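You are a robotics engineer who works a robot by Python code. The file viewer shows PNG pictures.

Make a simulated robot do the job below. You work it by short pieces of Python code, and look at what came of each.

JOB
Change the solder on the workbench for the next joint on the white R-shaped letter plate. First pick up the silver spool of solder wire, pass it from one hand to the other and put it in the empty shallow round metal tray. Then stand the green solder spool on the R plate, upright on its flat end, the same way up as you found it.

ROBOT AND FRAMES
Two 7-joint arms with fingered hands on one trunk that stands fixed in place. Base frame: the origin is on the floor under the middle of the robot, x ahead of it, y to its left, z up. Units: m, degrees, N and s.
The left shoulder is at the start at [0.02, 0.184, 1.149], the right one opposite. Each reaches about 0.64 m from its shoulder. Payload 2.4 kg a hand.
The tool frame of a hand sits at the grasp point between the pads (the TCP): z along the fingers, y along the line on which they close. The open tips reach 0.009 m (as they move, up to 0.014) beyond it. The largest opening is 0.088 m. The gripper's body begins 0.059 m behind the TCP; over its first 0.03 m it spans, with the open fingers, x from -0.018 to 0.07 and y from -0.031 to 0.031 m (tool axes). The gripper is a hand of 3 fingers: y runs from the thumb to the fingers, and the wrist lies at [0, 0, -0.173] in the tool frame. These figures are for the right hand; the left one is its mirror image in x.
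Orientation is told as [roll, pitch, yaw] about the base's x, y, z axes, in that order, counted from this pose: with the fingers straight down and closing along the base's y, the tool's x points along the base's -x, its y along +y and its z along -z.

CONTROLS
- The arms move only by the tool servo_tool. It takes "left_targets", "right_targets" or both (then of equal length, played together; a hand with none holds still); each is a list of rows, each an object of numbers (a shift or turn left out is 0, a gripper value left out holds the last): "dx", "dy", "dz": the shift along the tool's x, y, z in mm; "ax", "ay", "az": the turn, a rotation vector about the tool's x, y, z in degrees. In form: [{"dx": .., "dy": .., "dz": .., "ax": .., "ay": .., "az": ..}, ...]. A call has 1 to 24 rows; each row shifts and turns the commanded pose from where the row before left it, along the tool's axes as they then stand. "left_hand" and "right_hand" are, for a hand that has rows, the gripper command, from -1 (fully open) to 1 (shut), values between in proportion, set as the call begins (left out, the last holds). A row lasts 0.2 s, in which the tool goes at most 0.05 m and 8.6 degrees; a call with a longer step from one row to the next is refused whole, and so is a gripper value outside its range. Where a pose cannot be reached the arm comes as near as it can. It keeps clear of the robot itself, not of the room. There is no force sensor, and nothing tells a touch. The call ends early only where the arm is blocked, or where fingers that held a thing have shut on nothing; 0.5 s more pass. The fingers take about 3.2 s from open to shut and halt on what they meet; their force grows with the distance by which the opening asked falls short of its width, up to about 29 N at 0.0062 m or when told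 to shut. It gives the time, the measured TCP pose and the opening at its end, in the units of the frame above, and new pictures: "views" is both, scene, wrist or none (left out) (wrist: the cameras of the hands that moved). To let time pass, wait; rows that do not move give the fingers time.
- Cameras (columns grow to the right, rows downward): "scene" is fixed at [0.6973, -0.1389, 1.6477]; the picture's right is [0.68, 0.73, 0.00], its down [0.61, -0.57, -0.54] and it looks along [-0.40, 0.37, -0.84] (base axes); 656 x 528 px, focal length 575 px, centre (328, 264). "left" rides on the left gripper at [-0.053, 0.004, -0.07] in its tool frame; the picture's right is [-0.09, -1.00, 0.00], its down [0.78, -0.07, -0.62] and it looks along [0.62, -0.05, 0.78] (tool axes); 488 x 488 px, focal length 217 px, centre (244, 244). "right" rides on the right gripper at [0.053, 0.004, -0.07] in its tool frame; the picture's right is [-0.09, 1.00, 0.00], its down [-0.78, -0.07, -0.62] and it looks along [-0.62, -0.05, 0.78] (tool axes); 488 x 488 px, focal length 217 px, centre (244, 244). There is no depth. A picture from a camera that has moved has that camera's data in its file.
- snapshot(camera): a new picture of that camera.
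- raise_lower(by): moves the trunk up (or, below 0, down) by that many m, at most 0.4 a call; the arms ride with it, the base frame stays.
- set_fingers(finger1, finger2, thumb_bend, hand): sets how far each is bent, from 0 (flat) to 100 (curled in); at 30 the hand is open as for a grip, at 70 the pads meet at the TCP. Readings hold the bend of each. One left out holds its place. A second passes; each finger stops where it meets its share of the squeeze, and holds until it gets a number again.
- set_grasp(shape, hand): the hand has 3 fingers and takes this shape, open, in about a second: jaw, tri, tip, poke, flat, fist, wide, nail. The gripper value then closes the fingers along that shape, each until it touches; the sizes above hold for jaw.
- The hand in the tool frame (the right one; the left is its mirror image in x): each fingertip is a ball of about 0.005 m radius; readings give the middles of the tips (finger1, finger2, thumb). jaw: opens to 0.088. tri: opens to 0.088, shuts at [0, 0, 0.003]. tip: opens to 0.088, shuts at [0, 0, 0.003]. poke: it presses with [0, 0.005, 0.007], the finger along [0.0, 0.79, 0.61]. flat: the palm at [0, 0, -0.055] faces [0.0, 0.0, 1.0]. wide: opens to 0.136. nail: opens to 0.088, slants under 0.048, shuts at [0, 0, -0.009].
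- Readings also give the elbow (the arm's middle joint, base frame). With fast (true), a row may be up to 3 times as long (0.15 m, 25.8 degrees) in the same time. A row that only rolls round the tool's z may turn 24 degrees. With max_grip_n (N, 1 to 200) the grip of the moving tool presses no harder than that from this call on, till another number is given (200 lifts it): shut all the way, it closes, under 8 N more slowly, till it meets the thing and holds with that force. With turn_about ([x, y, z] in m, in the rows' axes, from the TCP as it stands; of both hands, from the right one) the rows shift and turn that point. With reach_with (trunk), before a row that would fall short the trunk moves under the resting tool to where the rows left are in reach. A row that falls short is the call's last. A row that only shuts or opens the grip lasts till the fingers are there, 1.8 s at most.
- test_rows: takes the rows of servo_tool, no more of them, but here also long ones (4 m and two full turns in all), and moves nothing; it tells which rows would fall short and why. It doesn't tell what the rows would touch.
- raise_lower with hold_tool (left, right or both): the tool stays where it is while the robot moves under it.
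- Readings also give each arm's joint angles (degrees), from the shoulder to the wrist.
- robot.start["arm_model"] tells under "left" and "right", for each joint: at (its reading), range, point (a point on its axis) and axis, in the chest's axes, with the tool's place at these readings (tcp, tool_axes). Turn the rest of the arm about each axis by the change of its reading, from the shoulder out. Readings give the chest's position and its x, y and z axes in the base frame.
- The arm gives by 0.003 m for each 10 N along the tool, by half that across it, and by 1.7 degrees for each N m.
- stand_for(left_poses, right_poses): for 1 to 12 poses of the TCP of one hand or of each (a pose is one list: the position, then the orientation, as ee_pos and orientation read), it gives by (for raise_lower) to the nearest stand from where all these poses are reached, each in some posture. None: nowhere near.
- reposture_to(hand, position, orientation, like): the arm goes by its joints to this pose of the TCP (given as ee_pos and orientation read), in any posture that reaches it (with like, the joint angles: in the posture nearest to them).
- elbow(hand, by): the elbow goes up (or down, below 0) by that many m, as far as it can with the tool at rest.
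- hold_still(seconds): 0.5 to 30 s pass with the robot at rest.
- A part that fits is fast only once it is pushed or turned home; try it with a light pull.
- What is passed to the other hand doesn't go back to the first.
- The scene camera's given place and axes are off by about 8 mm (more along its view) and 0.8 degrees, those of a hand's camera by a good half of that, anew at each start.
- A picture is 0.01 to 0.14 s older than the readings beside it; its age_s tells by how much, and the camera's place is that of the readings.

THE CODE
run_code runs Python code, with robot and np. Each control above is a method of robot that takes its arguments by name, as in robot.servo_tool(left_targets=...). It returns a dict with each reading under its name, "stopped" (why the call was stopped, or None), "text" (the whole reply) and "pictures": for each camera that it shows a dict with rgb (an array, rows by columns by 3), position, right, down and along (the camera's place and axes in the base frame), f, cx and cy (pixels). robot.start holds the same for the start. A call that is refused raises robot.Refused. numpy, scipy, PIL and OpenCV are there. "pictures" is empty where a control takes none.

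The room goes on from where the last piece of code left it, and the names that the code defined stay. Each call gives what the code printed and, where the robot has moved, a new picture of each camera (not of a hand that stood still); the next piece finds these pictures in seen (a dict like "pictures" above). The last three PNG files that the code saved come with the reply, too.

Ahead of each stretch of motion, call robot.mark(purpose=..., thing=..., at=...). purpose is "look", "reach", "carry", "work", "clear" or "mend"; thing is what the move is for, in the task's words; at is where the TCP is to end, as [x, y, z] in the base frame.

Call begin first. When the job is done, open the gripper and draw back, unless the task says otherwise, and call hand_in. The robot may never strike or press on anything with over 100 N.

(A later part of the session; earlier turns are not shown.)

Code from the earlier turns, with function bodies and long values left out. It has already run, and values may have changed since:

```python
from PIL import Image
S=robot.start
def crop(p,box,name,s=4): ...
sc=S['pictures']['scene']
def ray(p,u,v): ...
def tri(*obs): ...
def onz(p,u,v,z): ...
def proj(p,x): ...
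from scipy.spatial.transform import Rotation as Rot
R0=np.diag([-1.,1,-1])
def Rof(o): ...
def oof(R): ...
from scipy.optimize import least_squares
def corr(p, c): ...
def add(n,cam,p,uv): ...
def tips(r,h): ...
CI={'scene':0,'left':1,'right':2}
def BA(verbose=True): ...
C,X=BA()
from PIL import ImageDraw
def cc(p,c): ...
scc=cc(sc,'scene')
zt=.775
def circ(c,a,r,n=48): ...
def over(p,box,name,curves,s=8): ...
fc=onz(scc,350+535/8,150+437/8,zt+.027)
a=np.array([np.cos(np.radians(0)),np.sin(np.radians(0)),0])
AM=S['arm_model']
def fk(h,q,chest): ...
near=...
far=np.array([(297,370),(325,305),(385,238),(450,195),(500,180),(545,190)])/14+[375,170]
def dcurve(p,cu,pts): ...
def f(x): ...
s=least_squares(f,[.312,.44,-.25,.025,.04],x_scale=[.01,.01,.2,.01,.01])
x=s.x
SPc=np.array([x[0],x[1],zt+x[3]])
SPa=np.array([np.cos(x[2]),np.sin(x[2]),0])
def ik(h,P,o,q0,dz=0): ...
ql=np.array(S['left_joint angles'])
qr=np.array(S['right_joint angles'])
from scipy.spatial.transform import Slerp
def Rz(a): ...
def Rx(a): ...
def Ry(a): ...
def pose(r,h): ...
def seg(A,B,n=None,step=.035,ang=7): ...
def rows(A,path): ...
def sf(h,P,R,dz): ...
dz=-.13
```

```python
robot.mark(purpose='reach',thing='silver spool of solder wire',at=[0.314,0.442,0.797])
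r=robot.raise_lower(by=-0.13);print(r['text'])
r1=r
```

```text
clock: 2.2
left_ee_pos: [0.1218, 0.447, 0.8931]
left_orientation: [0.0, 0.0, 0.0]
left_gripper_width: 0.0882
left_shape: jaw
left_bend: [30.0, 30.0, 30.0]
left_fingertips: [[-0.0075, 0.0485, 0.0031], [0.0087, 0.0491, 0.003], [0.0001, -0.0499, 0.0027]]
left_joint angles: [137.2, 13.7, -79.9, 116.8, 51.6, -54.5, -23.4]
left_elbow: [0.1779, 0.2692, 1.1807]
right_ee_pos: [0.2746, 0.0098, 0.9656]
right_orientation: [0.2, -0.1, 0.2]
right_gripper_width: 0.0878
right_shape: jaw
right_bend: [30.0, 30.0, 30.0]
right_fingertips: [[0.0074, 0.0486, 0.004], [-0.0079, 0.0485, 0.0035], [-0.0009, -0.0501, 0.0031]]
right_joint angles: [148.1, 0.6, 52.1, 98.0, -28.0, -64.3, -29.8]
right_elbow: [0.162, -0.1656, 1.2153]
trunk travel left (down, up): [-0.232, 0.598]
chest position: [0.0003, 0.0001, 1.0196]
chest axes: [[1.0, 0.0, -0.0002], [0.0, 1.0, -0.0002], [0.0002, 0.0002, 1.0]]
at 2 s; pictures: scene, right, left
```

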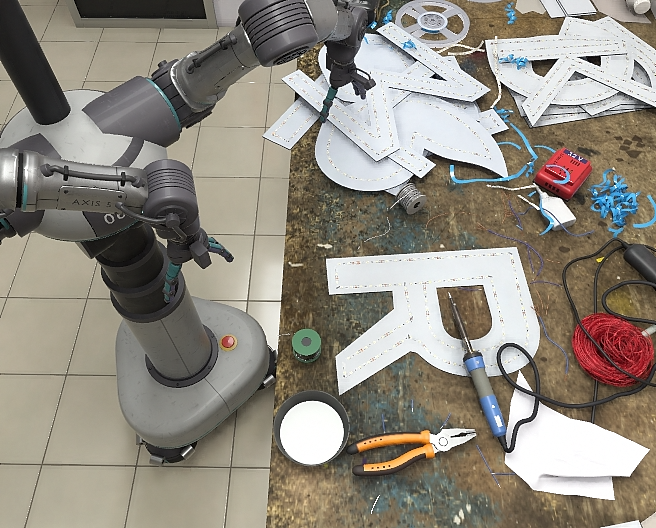

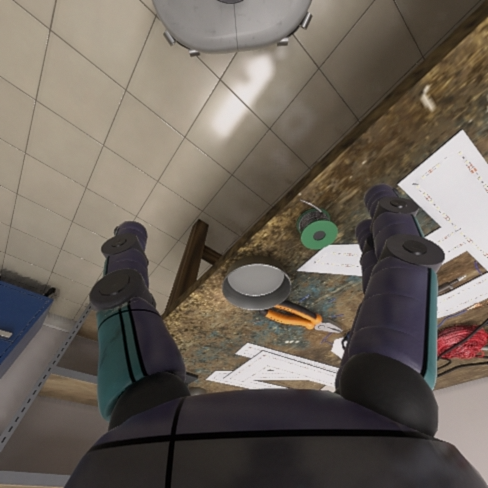

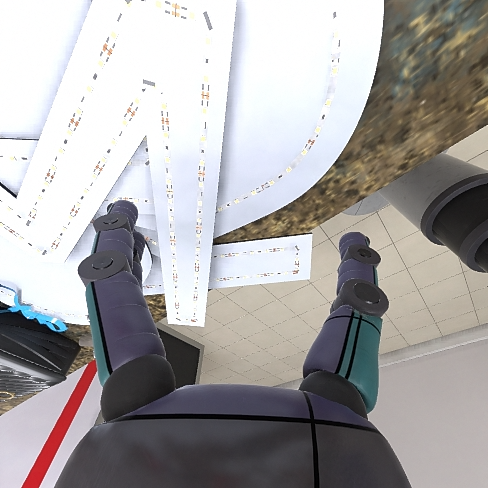

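```python
P1=dict(seen)
def gv(w): return float(np.clip(1-2*w/.088,-1,1))
def brief(r,hs=('left','right')):
    print('t',r['clock'],'stopped',r['stopped'],'chest',r['chest position'])
    for h in hs: print(h,r[h+'_ee_pos'],r[h+'_orientation'],'w',r[h+'_gripper_width'],'q',r[h+'_joint angles'],'bend',r[h+'_bend'],r[h+'_fingertips'])
A=pose(r,'left');B=(np.array([.312,.442,.868]),Rof([0,0,-12.5]))
path=seg(A,B,7)
path=[(p+np.array([0,0,.012*np.sin(np.pi*(i+1)/7)]),R) for i,(p,R) in enumerate(path)]
print(robot.test_rows(left_targets=rows(A,path))['text'])
r=robot.servo_tool(left_targets=rows(A,path),left_hand=gv(.072));brief(r)
```

```text
every row is in reach
left fingertips at the last pose, as now bent (base frame): [[0.329, 0.489, 0.865], [0.313, 0.492, 0.865], [0.3, 0.394, 0.865]]
t 4.1 stopped None chest [0.0, -0.0017, 1.0185]
left [0.3117, 0.4418, 0.8694] [-0.2, 0.3, -12.3] w 0.0705 q [117.7, 9.9, -61.2, 78.4, 53.3, -66.9, 4.4] bend [38.0, 38.0, 38.0] [[-0.0076, 0.0414, 0.0028], [0.0085, 0.0418, 0.0035], [-0.0003, -0.0416, 0.0033]]
right [0.2751, 0.0088, 0.9656] [0.1, -0.1, 0.2] w 0.0878 q [148.0, 0.6, 52.1, 97.8, -28.0, -64.4, -29.9] bend [30.0, 30.0, 30.0] [[0.0074, 0.0486, 0.004], [-0.0079, 0.0485, 0.0035], [-0.0009, -0.0501, 0.0031]]
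at 4 s; pictures: scene, left
```

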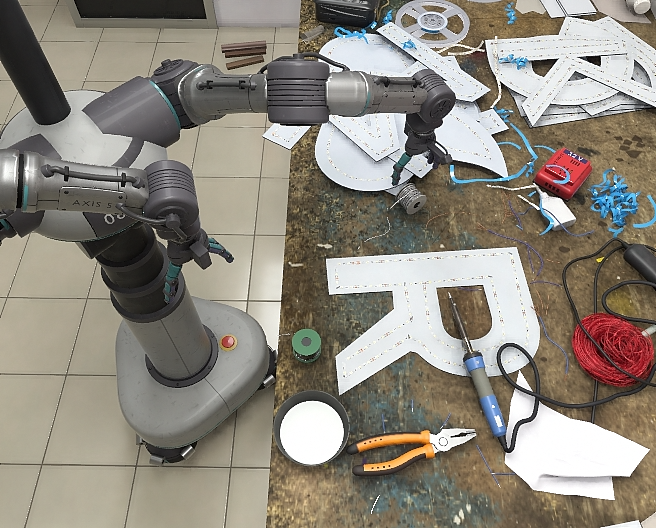

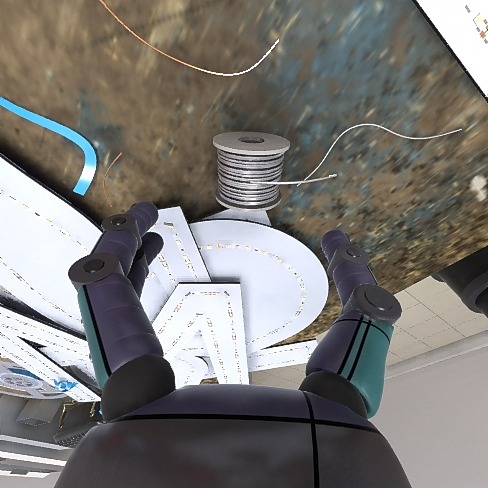

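```python
P2=dict(seen);r2=r
l2=robot.snapshot(camera='left')['pictures']['left']
crop(l2,(190,110,350,240),'a.png',7)
crop(P1['right'],(210,115,480,345),'b.png',4)
crop(l2,(60,20,480,300),'c.png',3)
```

```text
at 4 s; pictures: a.png, b.png, c.png
```

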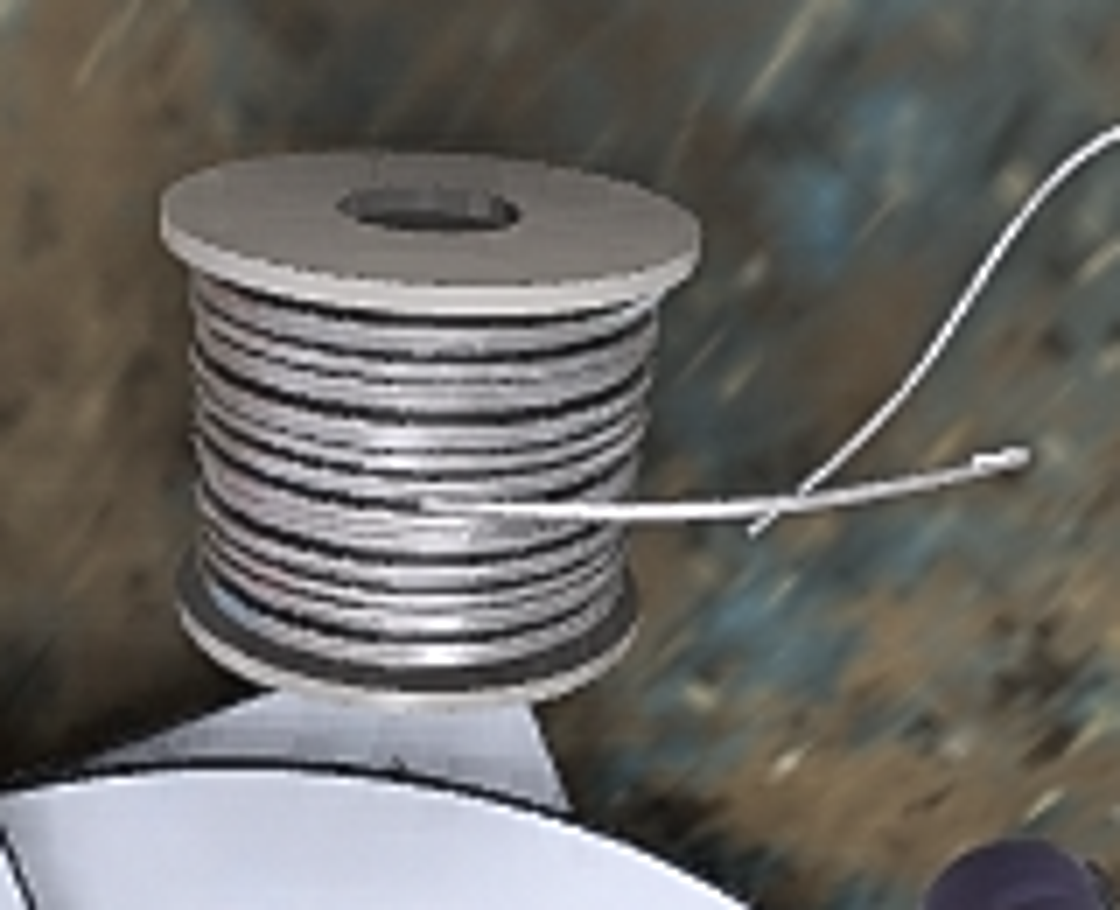

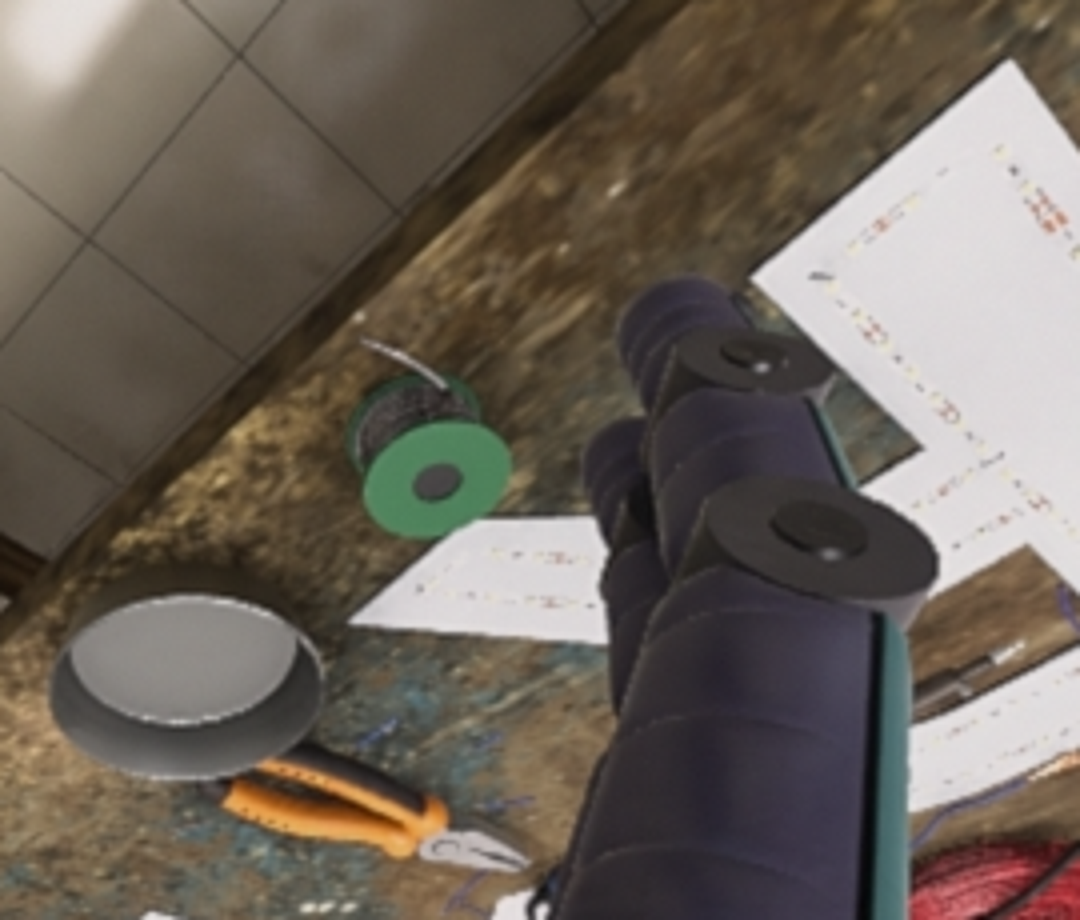

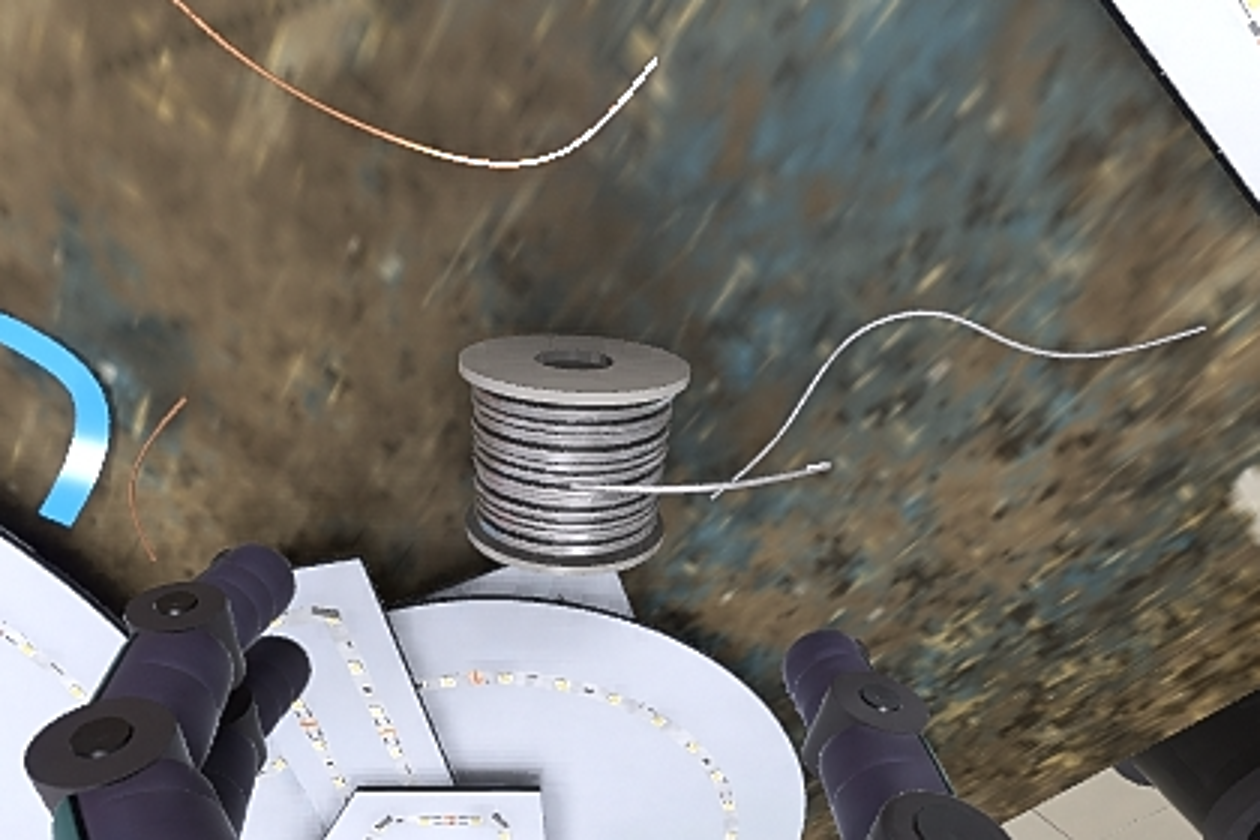

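```python
rr1=P1['right'];l1=P1['left']
for n,a,b in [('hole',(417,205),(251.1,139.9)),('tail',(390.1,209),(336.9,175.3)),('wire',(364.1,242.1),(461.7,129.3)),('pc',(421.25,178.1),(179.7,206.3))]:
    add(n,'scene',sc,a);add(n,'left',l2,b)
add('M1','left',l2,(178.7,283.3));add('M2','left',l2,(240,284.3))
for n,uv in [('foot1',(1011,59)),('foot2',(750,277)),('leg2',(349,623)),('green',(437,482)),('pliertip',(530,863))]: add(n,'right',rr1,np.array(uv)/4+[210,115])
C,X=BA()
l2c=cc(l2,'left');scc=cc(sc,'scene')
nearl=np.array([(163,200),(220,170),(320,153),(420,150),(550,168),(650,197),(700,237),(650,268),(550,283),(420,283),(300,268),(200,238)])/7+[190,110]
farl=np.array([(178,605),(215,655),(290,692),(400,712),(530,703),(600,672),(637,625)])/7+[190,110]
def f(x):
    c=np.array([x[0],x[1],x[5]]);a=np.array([np.cos(x[2]),np.sin(x[2]),0])
    n=circ(c+a*x[4]/2,a,x[3],100);fa=circ(c-a*x[4]/2,a,x[3],100)
    return np.concatenate([dcurve(scc,n,near),dcurve(scc,fa,far),dcurve(l2c,n,nearl),dcurve(l2c,fa,farl)])
s=least_squares(f,[.312,.44,-.25,.023,.036,.798],x_scale=[.01,.01,.2,.01,.01,.01]);print(s.x,np.degrees(s.x[2]),s.fun.round(2))
x=s.x;SPc=np.array([x[0],x[1],x[5]]);SPa=np.array([np.cos(x[2]),np.sin(x[2]),0]);SR,SL=x[3],x[4]
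print('tail in spool frame',Rz(np.degrees(x[2])).T@(X['tail']-SPc))
```

```text
cost 14.477013181062924 dof 45
scene [-0.62  0.35  0.69] [-2.3  1.9 -7.3]
left [-0.02 -0.01 -0.22] [-0.5  0.2 -1.7]
right [ 0.11 -0.16  0.11] [0.4 0.6 2.1]
foot1 [0.2909 0.2411 0.7771] [2.  2.2 3.6] [[0.1, 0.0], [0.1, -0.4], [-0.1, 0.2]]
foot2 [0.3481 0.1936 0.777 ] [1.9 2.  3.6] [[-0.1, -0.1], [-0.2, -0.1], [0.1, 0.2]]
leg1 [0.4389 0.1207 0.7771] [2.1 1.9 3.6] [[-0.2, 0.1], [0.3, 0.1]]
leg2 [0.4901 0.0798 0.7771] [2.1 1.8 3.6] [[-0.2, 0.2], [-0.1, 0.2], [0.3, -0.2]]
green [0.3966 0.0962 0.8068] [2.  1.7 3.5] [[-0.1, 0.1], [-0.2, 0.0], [0.2, -0.0]]
traybot [0.5026 0.0094 0.7781] [2.3 1.8 4.5] [[0.1, -0.0], [-0.1, -0.0]]
pliertip [0.677  0.1859 0.7834] [2.6 2.6 4.2] [[0.2, -0.4], [-0.0, 0.2], [-0.5, -0.2]]
M1 [0.2143 0.5189 0.8001] [2.2 2.6 2.9] [[0.4, -0.0], [0.1, 0.1], [-0.0, 0.0]]
M2 [0.2052 0.4602 0.8   ] [2.2 2.4 3. ] [[-0.3, 0.2], [-0.5, -0.1], [0.3, 0.1]]
M3 [-0.1047  0.4838  0.8007] [4.9 3.2 5.5] [[0.0, 0.0], [-0.0, 0.0]]
M4 [-0.104   0.5333  0.798 ] [5.8 4.  6.5] [[-0.0, -0.0], [0.0, -0.0]]
L1 [-0.0197  0.3541  0.7797] [3.1 2.4 4.4] [[-0.1, -0.1], [-0.0, -0.1]]
L2 [0.0483 0.3708 0.7806] [2.7 2.4 4.1] [[0.2, 0.1], [0.0, 0.1]]
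hole [0.3326 0.4361 0.8003] [2.1 2.4 4. ] [[-0.1, -0.1], [-0.0, -0.0]]
tail [0.3086 0.3866 0.8106] [2.1 2.2 3.3] [[-0.2, -0.2], [-0.0, -0.1]]
wire [0.3205 0.3084 0.7929] [1.9 2.1 3.3] [[0.2, 0.2], [0.0, 0.1]]
pc [0.2941 0.4927 0.7985] [3.6 3.8 6.3] [[-0.0, -0.0], [-0.0, -0.0]]
[[0.2, -0.6], [-1.5, 0.5], [0.8, 0.0], [0.5, 0.4], [0.6, -0.1]]
[ 0.31507538  0.43886509 -0.17586882  0.0225486   0.03561879  0.80088519] -10.076540971602686 [0.17 0.07 0.52 0.9  0.96 0.52 0.12 0.34 0.54 0.99 0.79 0.3  0.03 0.28
 0.19 0.39 0.43 0.4  0.43 0.02 0.73 0.28 0.15 0.33 0.56 0.02 0.39 0.43
 0.29 0.19 0.12 0.02 0.16 0.06 0.05 0.07 0.22 0.41]
tail in spool frame [ 0.0028087  -0.05262304  0.00971739]
at 4 s; pictures: none, as the robot has not moved
```

```python
A=pose(r,'left');B=(np.array([.3150,.4392,.7980]),Rof([0,0,-10]))
path=seg(A,B,4)
r=robot.servo_tool(left_targets=rows(A,path));brief(r,['left'])
l3=robot.snapshot(camera='left')['pictures']['left']
over(cc(l3,'left'),(90,140,400,380),'a.png',[(circ(SPc+SPa*SL/2,SPa,SR),'red'),(circ(SPc-SPa*SL/2,SPa,SR),'yellow'),(X['tail'],'lime')],3)
```

```text
t 5.4 stopped None chest [0.0, -0.0001, 1.018]
left [0.3146, 0.442, 0.7972] [0.1, -0.2, -10.2] w 0.0708 q [107.9, 12.6, -54.9, 77.1, 60.2, -58.5, 4.3] bend [38.0, 38.0, 38.0] [[-0.0076, 0.0414, 0.0028], [0.0085, 0.0418, 0.0035], [-0.0003, -0.0416, 0.0033]]
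at 5 s; pictures: scene, left, a.png
```

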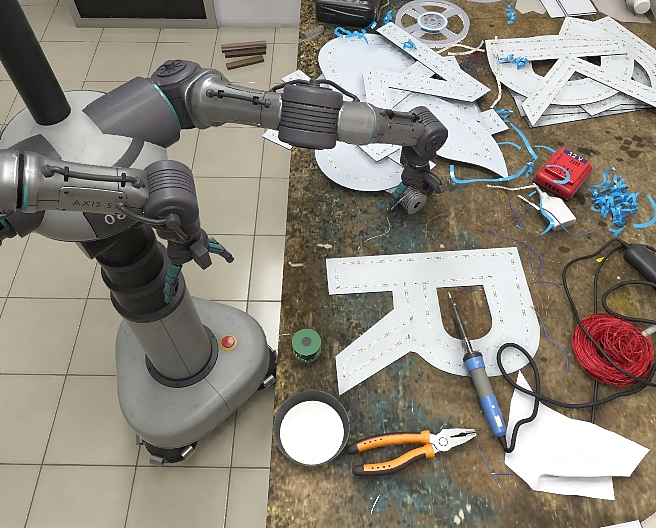

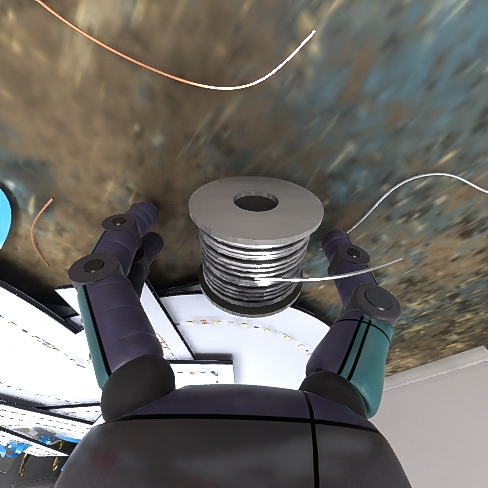

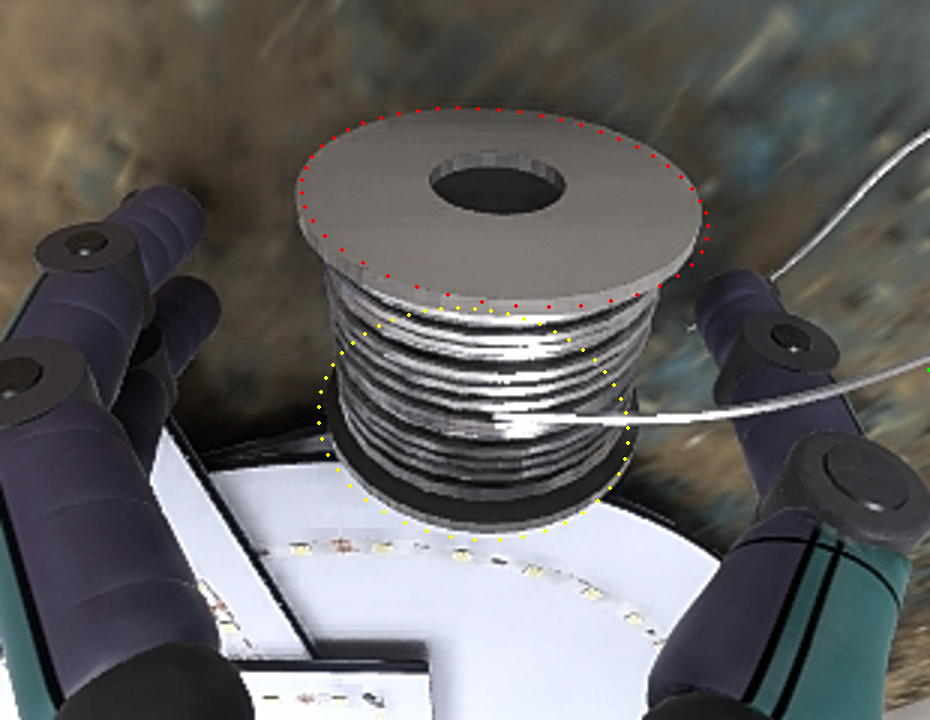

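```python
r=robot.servo_tool(left_targets=[{'dy':-2.0,'az':-2},{},{}],left_hand=1,max_grip_n=22);brief(r,['left'])
```

```text
t 6.5 stopped None chest [-0.0001, -0.0001, 1.018]
left [0.3147, 0.4389, 0.7977] [0.1, 0.0, -8.1] w 0.0527 q [108.1, 11.9, -54.9, 78.1, 60.6, -58.3, 6.0] bend [48.0, 48.0, 44.0] [[-0.0079, 0.0292, 0.0024], [0.0082, 0.0297, 0.0032], [-0.0004, -0.0339, 0.0028]]
at 7 s; pictures: scene, left
```

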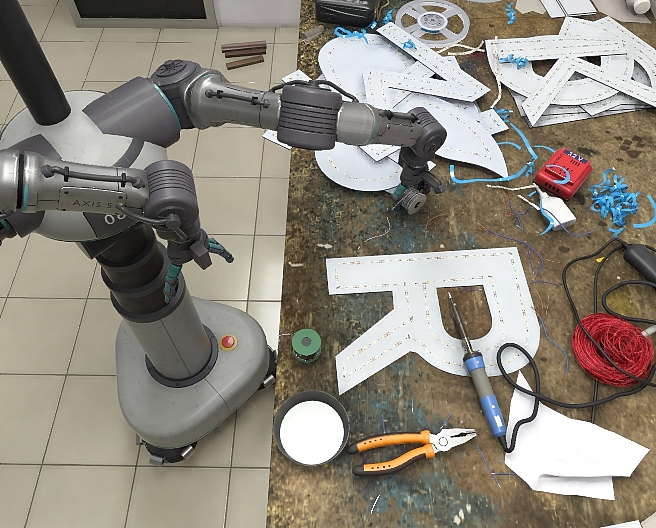

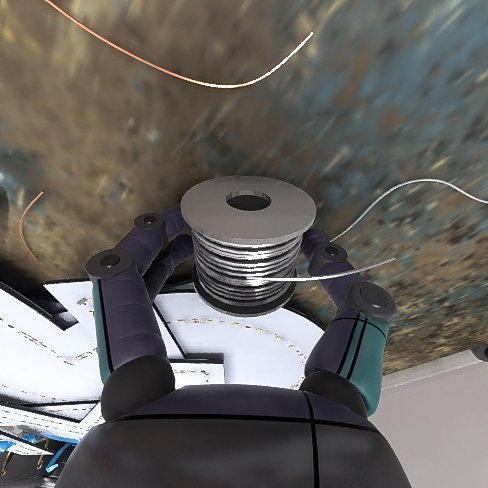

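```python
q=robot.snapshot(camera='left');print(q['text'],q.keys())
l4=q['pictures']['left'];crop(l4,(70,150,420,400),'a.png',3)
```

```text
taken dict_keys(['stopped', 'text', 'taken', 'pictures'])
at 7 s; pictures: a.png
```

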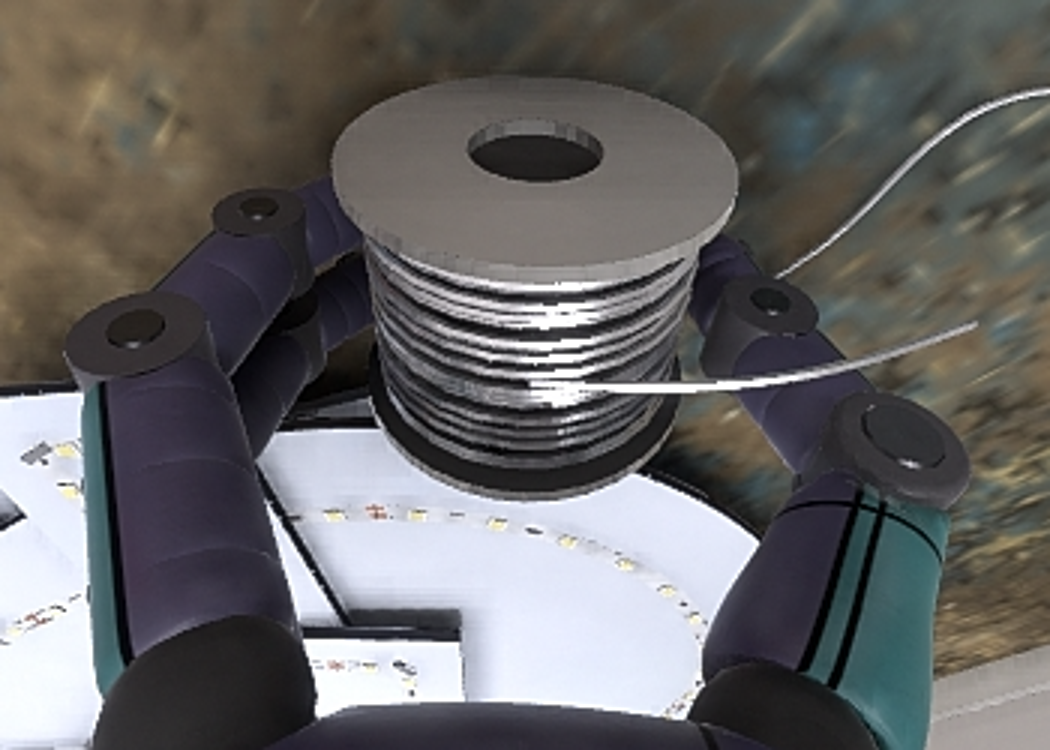

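```python
H=np.array([.375,.15,.895])
RL=Rz(0)@Rx(-65)@R0;RR=Rz(0)@Rx(62)@Rz(-90)@R0
robot.mark(purpose='carry',thing='silver spool of solder wire',at=H.tolist())
A=pose(r,'left');B=(A[0]+[.003,-.004,.05],A[1])
r=robot.servo_tool(left_targets=[{}]+rows(A,[(A[0]+[0,0,.01],A[1])]+seg((A[0]+[0,0,.01],A[1]),B,2)));brief(r)
AL=pose(r,'left');AR=pose(r,'right')
n=15
pl=seg(AL,(H,RL),n);pl=[(p+np.array([0,0,.025*np.sin(np.pi*(i+1)/n)]),R) for i,(p,R) in enumerate(pl)]
pr=seg(AR,(H-.075*RR[:,2],RR),n)
print(robot.test_rows(left_targets=rows(AL,pl),right_targets=rows(AR,pr))['text'])
pl2=pl+[pl[-1]]*3;pr2=pr+seg(pr[-1],(H,RR),3)
print(robot.test_rows(left_targets=rows(AL,pl2),right_targets=rows(AR,pr2))['text'])
print(ik('left',H,RL,np.array(r['left_joint angles']),-.13),ik('right',H,RR,np.array(r['right_joint angles']),-.13),ik('right',pr[-1][0],RR,np.array(r['right_joint angles']),-.13))
```

```text
t 8.2 stopped None chest [0.0001, 0.0001, 1.018]
left [0.3166, 0.4341, 0.8469] [0.1, 0.0, -8.1] w 0.0121 q [115.1, 9.0, -59.0, 79.6, 55.8, -63.8, 8.4] bend [74.0, 76.0, 80.0] [[-0.0077, 0.0028, -0.001], [0.0083, -0.0026, -0.0025], [0.0, -0.0041, -0.0027]]
right [0.2752, 0.0089, 0.9654] [0.1, -0.1, 0.2] w 0.0878 q [148.1, 0.6, 52.1, 97.7, -28.0, -64.5, -29.9] bend [30.0, 30.0, 30.0] [[0.0074, 0.0486, 0.004], [-0.0079, 0.0485, 0.0035], [-0.0009, -0.0501, 0.0031]]
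every row is in reach
left fingertips at the last pose, as now bent (base frame): [[0.382, 0.151, 0.894], [0.366, 0.151, 0.898], [0.374, 0.151, 0.9]]
right fingertips at the last pose, as now bent (base frame): [[0.425, 0.091, 0.935], [0.425, 0.083, 0.921], [0.326, 0.087, 0.929]]
every row is in reach
left fingertips at the last pose, as now bent (base frame): [[0.382, 0.151, 0.894], [0.366, 0.151, 0.898], [0.374, 0.151, 0.9]]
right fingertips at the last pose, as now bent (base frame): [[0.425, 0.157, 0.9], [0.425, 0.15, 0.886], [0.326, 0.153, 0.893]]
(array([120.,   6., -23.,  83.,  73., -93.,  32.]), 0.0, [[0.237, 0.218, 1.117], [0.375, 0.307, 0.968]]) (array([103.,   2.,  59.,  73.,   9., -25.,   1.]), 0.0, [[0.257, -0.172, 1.058], [0.375, -0.003, 0.976]]) (array([112.,  16.,  56.,  86.,  11., -29.,  -0.]), 0.0, [[0.244, -0.23, 1.092], [0.375, -0.069, 1.011]])
at 8 s; pictures: scene, left
```

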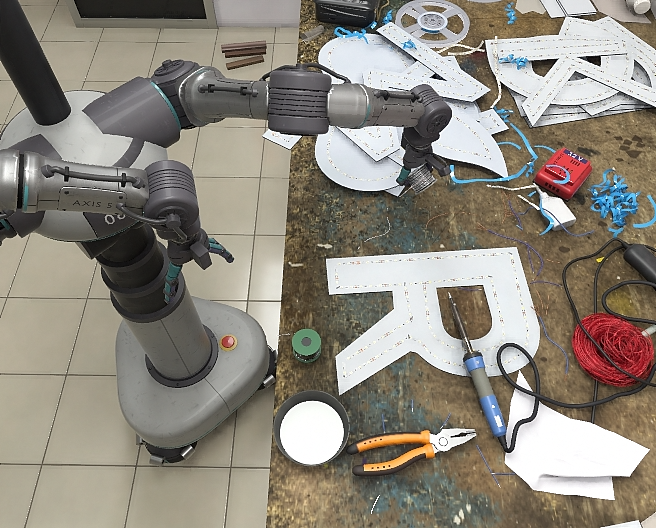

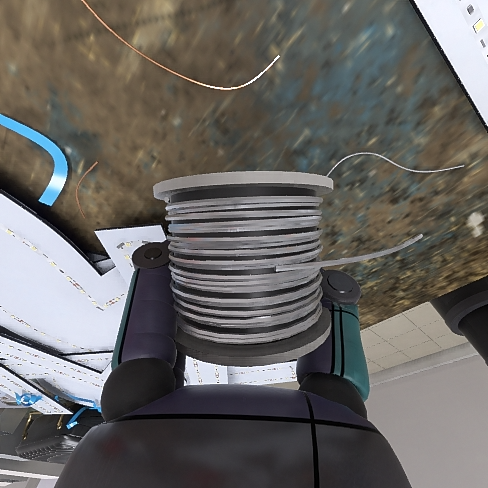

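```python
r5=r
l5=robot.snapshot(camera='left')['pictures']['left'];s5=robot.snapshot(camera='scene')['pictures']['scene']
crop(l5,(100,150,430,410),'a.png',4);crop(s5,(380,125,465,210),'b.png',11)
```

```text
at 8 s; pictures: a.png, b.png
```

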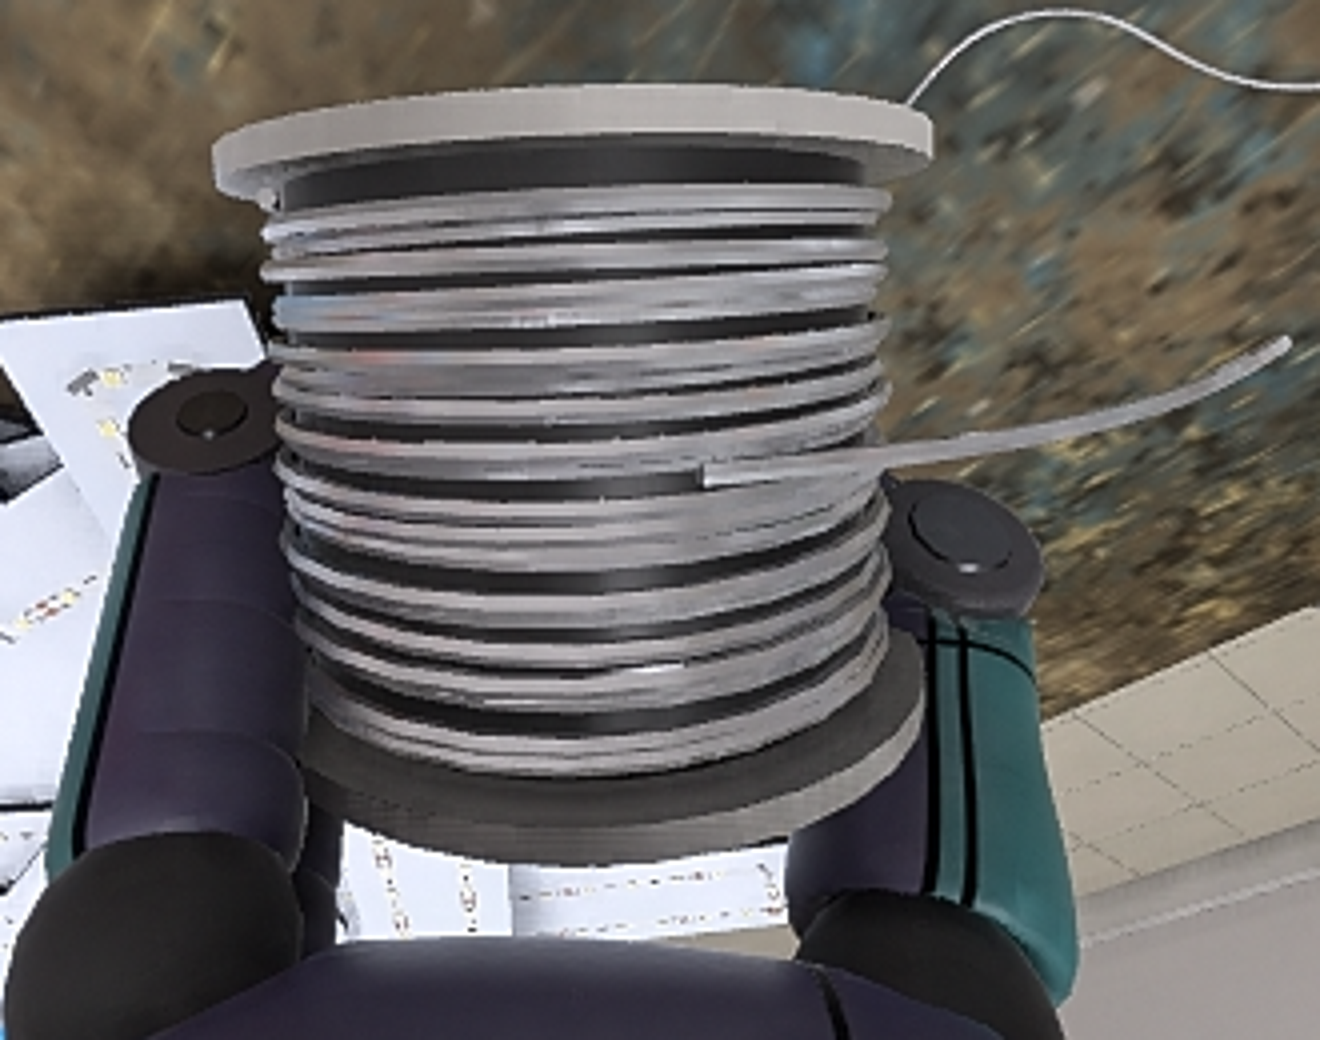

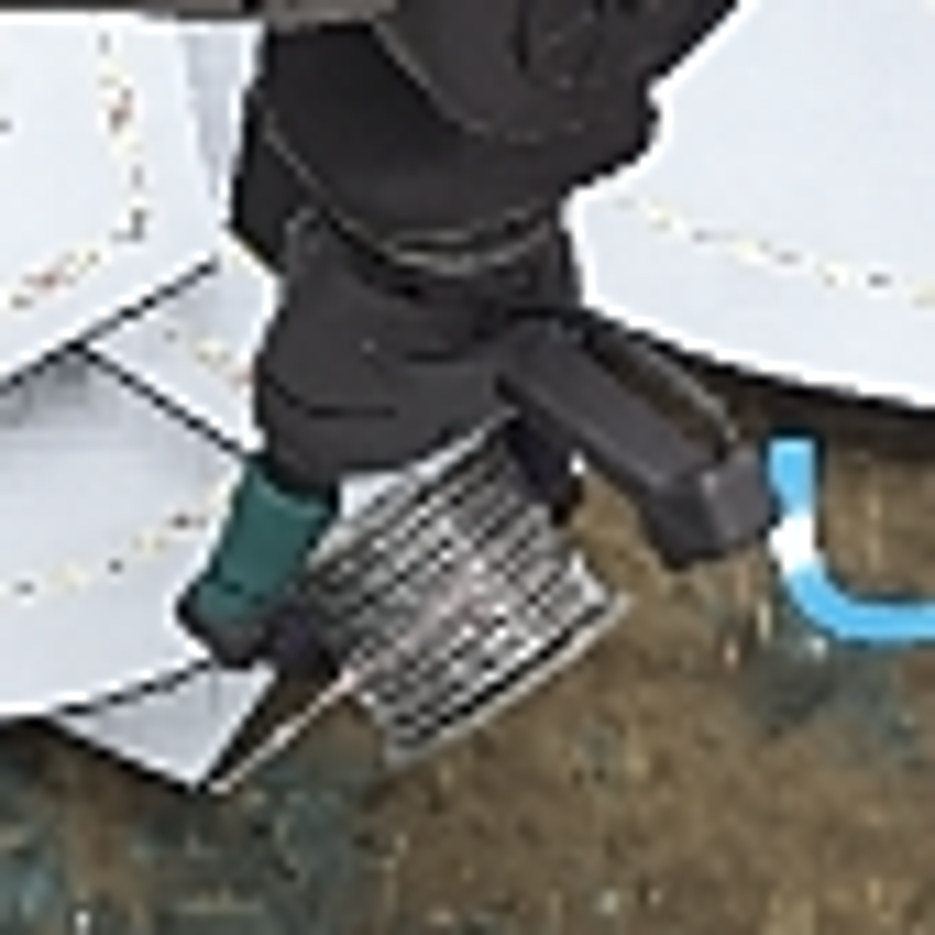

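```python
def totool(p,r,h):
    P,R=pose(r,h);q=dict(p);q['position']=R.T@(p['position']-P)
    for k in ['right','down','along']: q[k]=R.T@p[k]
    return q
l5t=totool(cc(l5,'left'),r5,'left');s5t=totool(cc(s5,'scene'),r5,'left')
print(l5t['position'])
o=np.array([100,150])
n_out=np.array([(213,145),(250,125),(350,104),(500,88),(650,83),(800,88),(900,103),(932,120)])/4+o
n_in=np.array([(217,187),(280,165),(400,147),(550,135),(700,132),(850,137),(930,158)])/4+o
f_out=np.array([(345,822),(450,852),(600,866),(750,845),(850,800),(910,745)])/4+o
f_in=np.array([(345,787),(450,816),(600,829),(750,808),(850,762),(915,690)])/4+o
sn=np.array([(392,765),(460,742),(530,702),(590,650),(630,600)])/11+[380,125]
def ax(p,y): return np.array([-np.cos(p)*np.cos(y),np.sin(y),np.sin(p)*np.cos(y)])
def f(x):
    c=x[:3];a=ax(x[3],x[4]);L=x[5];R_=x[6]
    return np.concatenate([dcurve(l5t,circ(c+a*L/2,a,R_,200),n_out),dcurve(l5t,circ(c+a*(L/2-.002),a,R_,200),n_in),dcurve(l5t,circ(c-a*L/2,a,R_,200),f_out),dcurve(l5t,circ(c-a*(L/2-.002),a,R_,200),f_in),dcurve(s5t,circ(c+a*L/2,a,R_,200),sn),[(R_-.0227)/.0002]])
s=least_squares(f,[-.012,0,-.02,.6,0,.036,.0227],x_scale=[.01,.01,.01,.2,.2,.01,.01]);print(s.x.round(4),np.degrees(s.x[3:5]),s.fun.round(1))
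x=s.x;ct=x[:3];at=ax(x[3],x[4]);SL=x[5];SR=x[6]
cv=[(circ(ct+at*SL/2,at,SR),'red'),(circ(ct-at*SL/2,at,SR),'yellow'),(np.array(r5['left_fingertips']),'lime')]
over(l5t,(100,150,430,410),'a.png',cv,3);over(s5t,(380,125,465,210),'b.png',cv,10)
```

```text
[-0.05336428  0.00554457 -0.07136454]
[-0.0133  0.0018 -0.0249  0.5428  0.1137  0.0359  0.0227] [31.10077558  6.51290577] [ 0.2  0.   0.2  0.4  0.3  0.1  0.1  0.4  0.1  1.   0.3  0.2  0.1  0.
  0.1  0.5  0.8  0.1  0.4  0.1  0.4  0.3  0.5  0.3  0.6  0.6  1.   0.3
  0.1  0.7  0.3  1.  -0.1]
at 8 s; pictures: a.png, b.png
```

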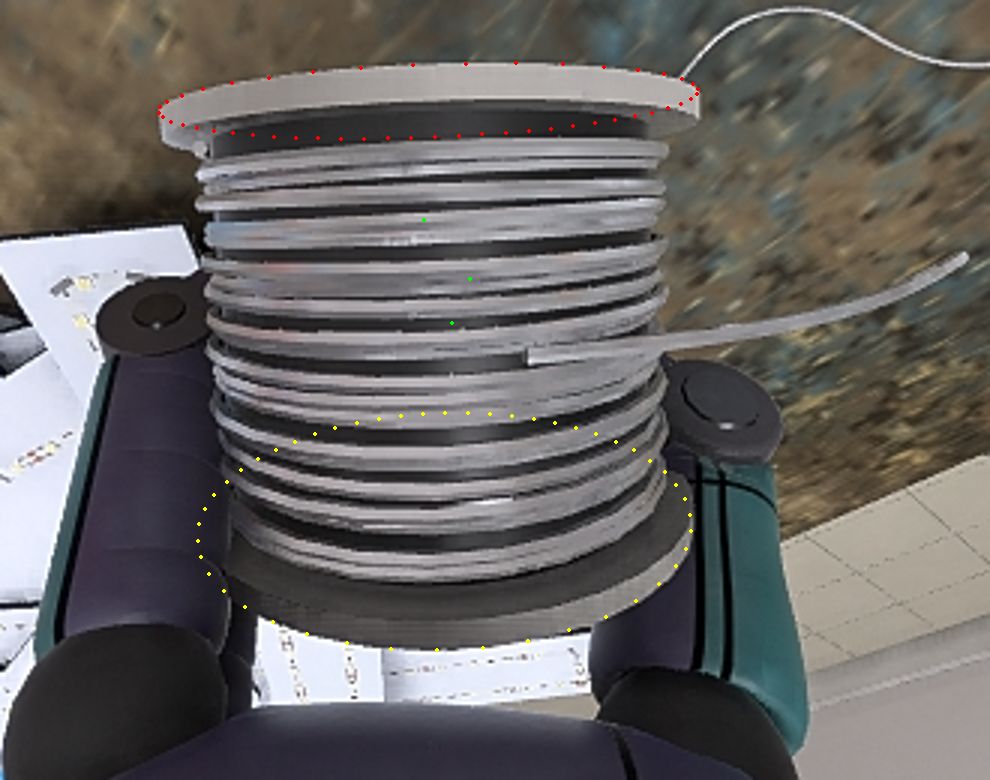

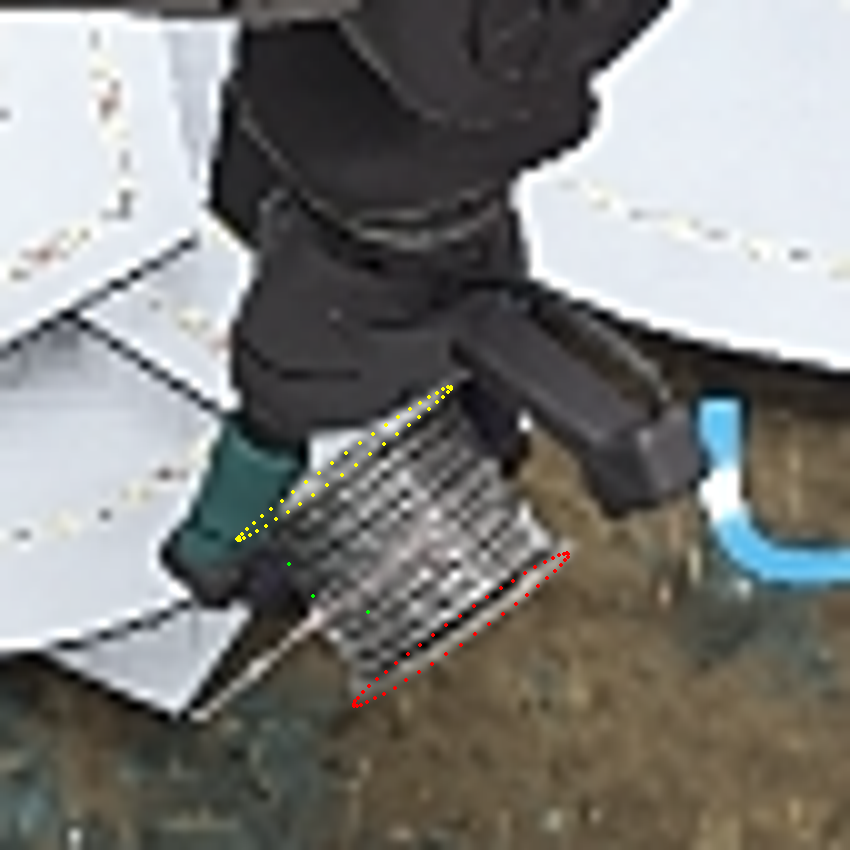

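```python
import time,cv2
time.sleep(2)
l6=robot.snapshot(camera='left')['pictures']['left']
g=lambda p:cv2.cvtColor(p['rgb'],cv2.COLOR_RGB2GRAY).astype(np.float32)
print('shift',cv2.phaseCorrelate(g(l5)[180:350,175:320],g(l6)[180:350,175:320]))
def frame(at):
    xs=-at;zs=np.array([0,0,1.])-xs*xs[2];zs/=np.linalg.norm(zs);return np.stack([xs,np.cross(zs,xs),zs],1)
RSL=frame(at)
H=np.array([.38,.15,.885])
RS=Ry(-5)@Rx(-70)@R0;RR=Ry(-5)@Rx(65)@Rz(-90)@R0
RL=RS@RSL.T;PL=H-RL@ct
print(PL,oof(RL),oof(RR))
AL=pose(r,'left');AR=pose(r,'right');n=16
ss=np.linspace(0,1,n+1)[1:];se=.55*ss+.45*(3*ss**2-2*ss**3)
def along(A,B,ss):
    sl=Slerp([0,1],Rot.from_matrix([A[1],B[1]]));return [(A[0]+(B[0]-A[0])*s,sl(min(s,1)).as_matrix()) for s in ss]
pl=along(AL,(PL,RL),se);pl=[(p+np.array([0,0,.012*np.sin(np.pi*s)]),R) for s,(p,R) in zip(se,pl)]
pr=along(AR,(H-.085*RR[:,2],RR),ss)
print(robot.test_rows(left_targets=rows(AL,pl),right_targets=rows(AR,pr))['text'])
pl2=pl+[pl[-1]]*3;pr2=pr+seg(pr[-1],(H,RR),3)
print(robot.test_rows(left_targets=rows(AL,pl2),right_targets=rows(AR,pr2))['text'])
print(ik('left',PL,RL,np.array(r['left_joint angles']),-.13),ik('right',H,RR,np.array(r['right_joint angles']),-.13))
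```

```text
shift ((0.0036794134848179283, 0.002565412848511528), 0.9986197145603322)
[0.38205827 0.12342825 0.87551162] [-74.52877773 -21.78899082  27.78347498] [ 11.69592176  64.53645417 -79.41322091]
every row is in reach
left fingertips at the last pose, as now bent (base frame): [[0.387, 0.128, 0.878], [0.373, 0.121, 0.875], [0.378, 0.124, 0.88]]
right fingertips at the last pose, as now bent (base frame): [[0.426, 0.08, 0.931], [0.427, 0.073, 0.916], [0.328, 0.076, 0.915]]
every row is in reach
left fingertips at the last pose, as now bent (base frame): [[0.387, 0.128, 0.878], [0.373, 0.121, 0.875], [0.378, 0.124, 0.88]]
right fingertips at the last pose, as now bent (base frame): [[0.429, 0.157, 0.895], [0.43, 0.15, 0.88], [0.331, 0.153, 0.879]]
(array([124.,  10., -12., 113., 107., -77., -10.]), 0.0, [[0.228, 0.23, 1.13], [0.289, 0.263, 0.918]]) (array([ 97.,   5.,  63.,  73.,   6., -22.,  -6.]), 0.0, [[0.26, -0.18, 1.038], [0.374, -0.007, 0.958]])
at 8 s; pictures: scene
```

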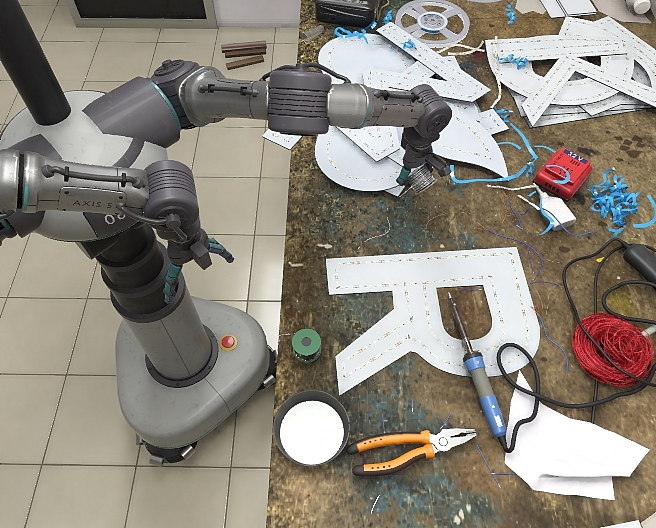

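```python
robot.mark(purpose='carry',thing='silver spool of solder wire, to the other hand',at=PL.round(3).tolist())
r=robot.servo_tool(left_targets=rows(AL,pl),right_targets=rows(AR,pr),right_hand=gv(.058));brief(r)
r7=r
l7,rr7,s7=[robot.snapshot(camera=c)['pictures'][c] for c in ['left','right','scene']]
print('shift',cv2.phaseCorrelate(g(l5)[180:350,175:320],g(l7)[180:350,175:320]))
P,R=pose(r,'left');cb=P+R@ct;ab=R@at
cv=[(circ(cb+ab*SL/2,ab,SR),'red'),(circ(cb-ab*SL/2,ab,SR),'yellow'),(np.array(tips(r,'left')+tips(r,'right')),'lime')]
over(cc(rr7,'right'),(130,70,370,280),'a.png',cv,5);over(cc(s7,'scene'),(230,220,400,390),'b.png',cv,6)
```

```text
t 11.9 stopped None chest [0.0001, -0.0005, 1.0176]
left [0.3821, 0.1237, 0.8757] [-74.6, -22.2, 27.7] w 0.0089 q [124.6, 10.6, -11.4, 113.4, 106.1, -76.0, -11.5] bend [73.0, 78.0, 66.0] [[-0.0079, 0.0026, 0.0002], [0.0084, -0.0051, -0.0031], [0.0, -0.0044, -0.0013]]
right [0.3779, 0.0732, 0.9197] [11.2, 64.4, -79.9] w 0.0561 q [108.2, 20.2, 57.3, 88.5, 12.2, -25.9, -10.2] bend [44.0, 44.0, 45.0] [[0.0074, 0.0333, 0.0032], [-0.0081, 0.0342, 0.0037], [0.0004, -0.0353, 0.0027]]
shift ((0.26486461158953034, 2.3705797836980054), 0.6798614954065394)
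at 12 s; pictures: scene, right, left, a.png, b.png
```

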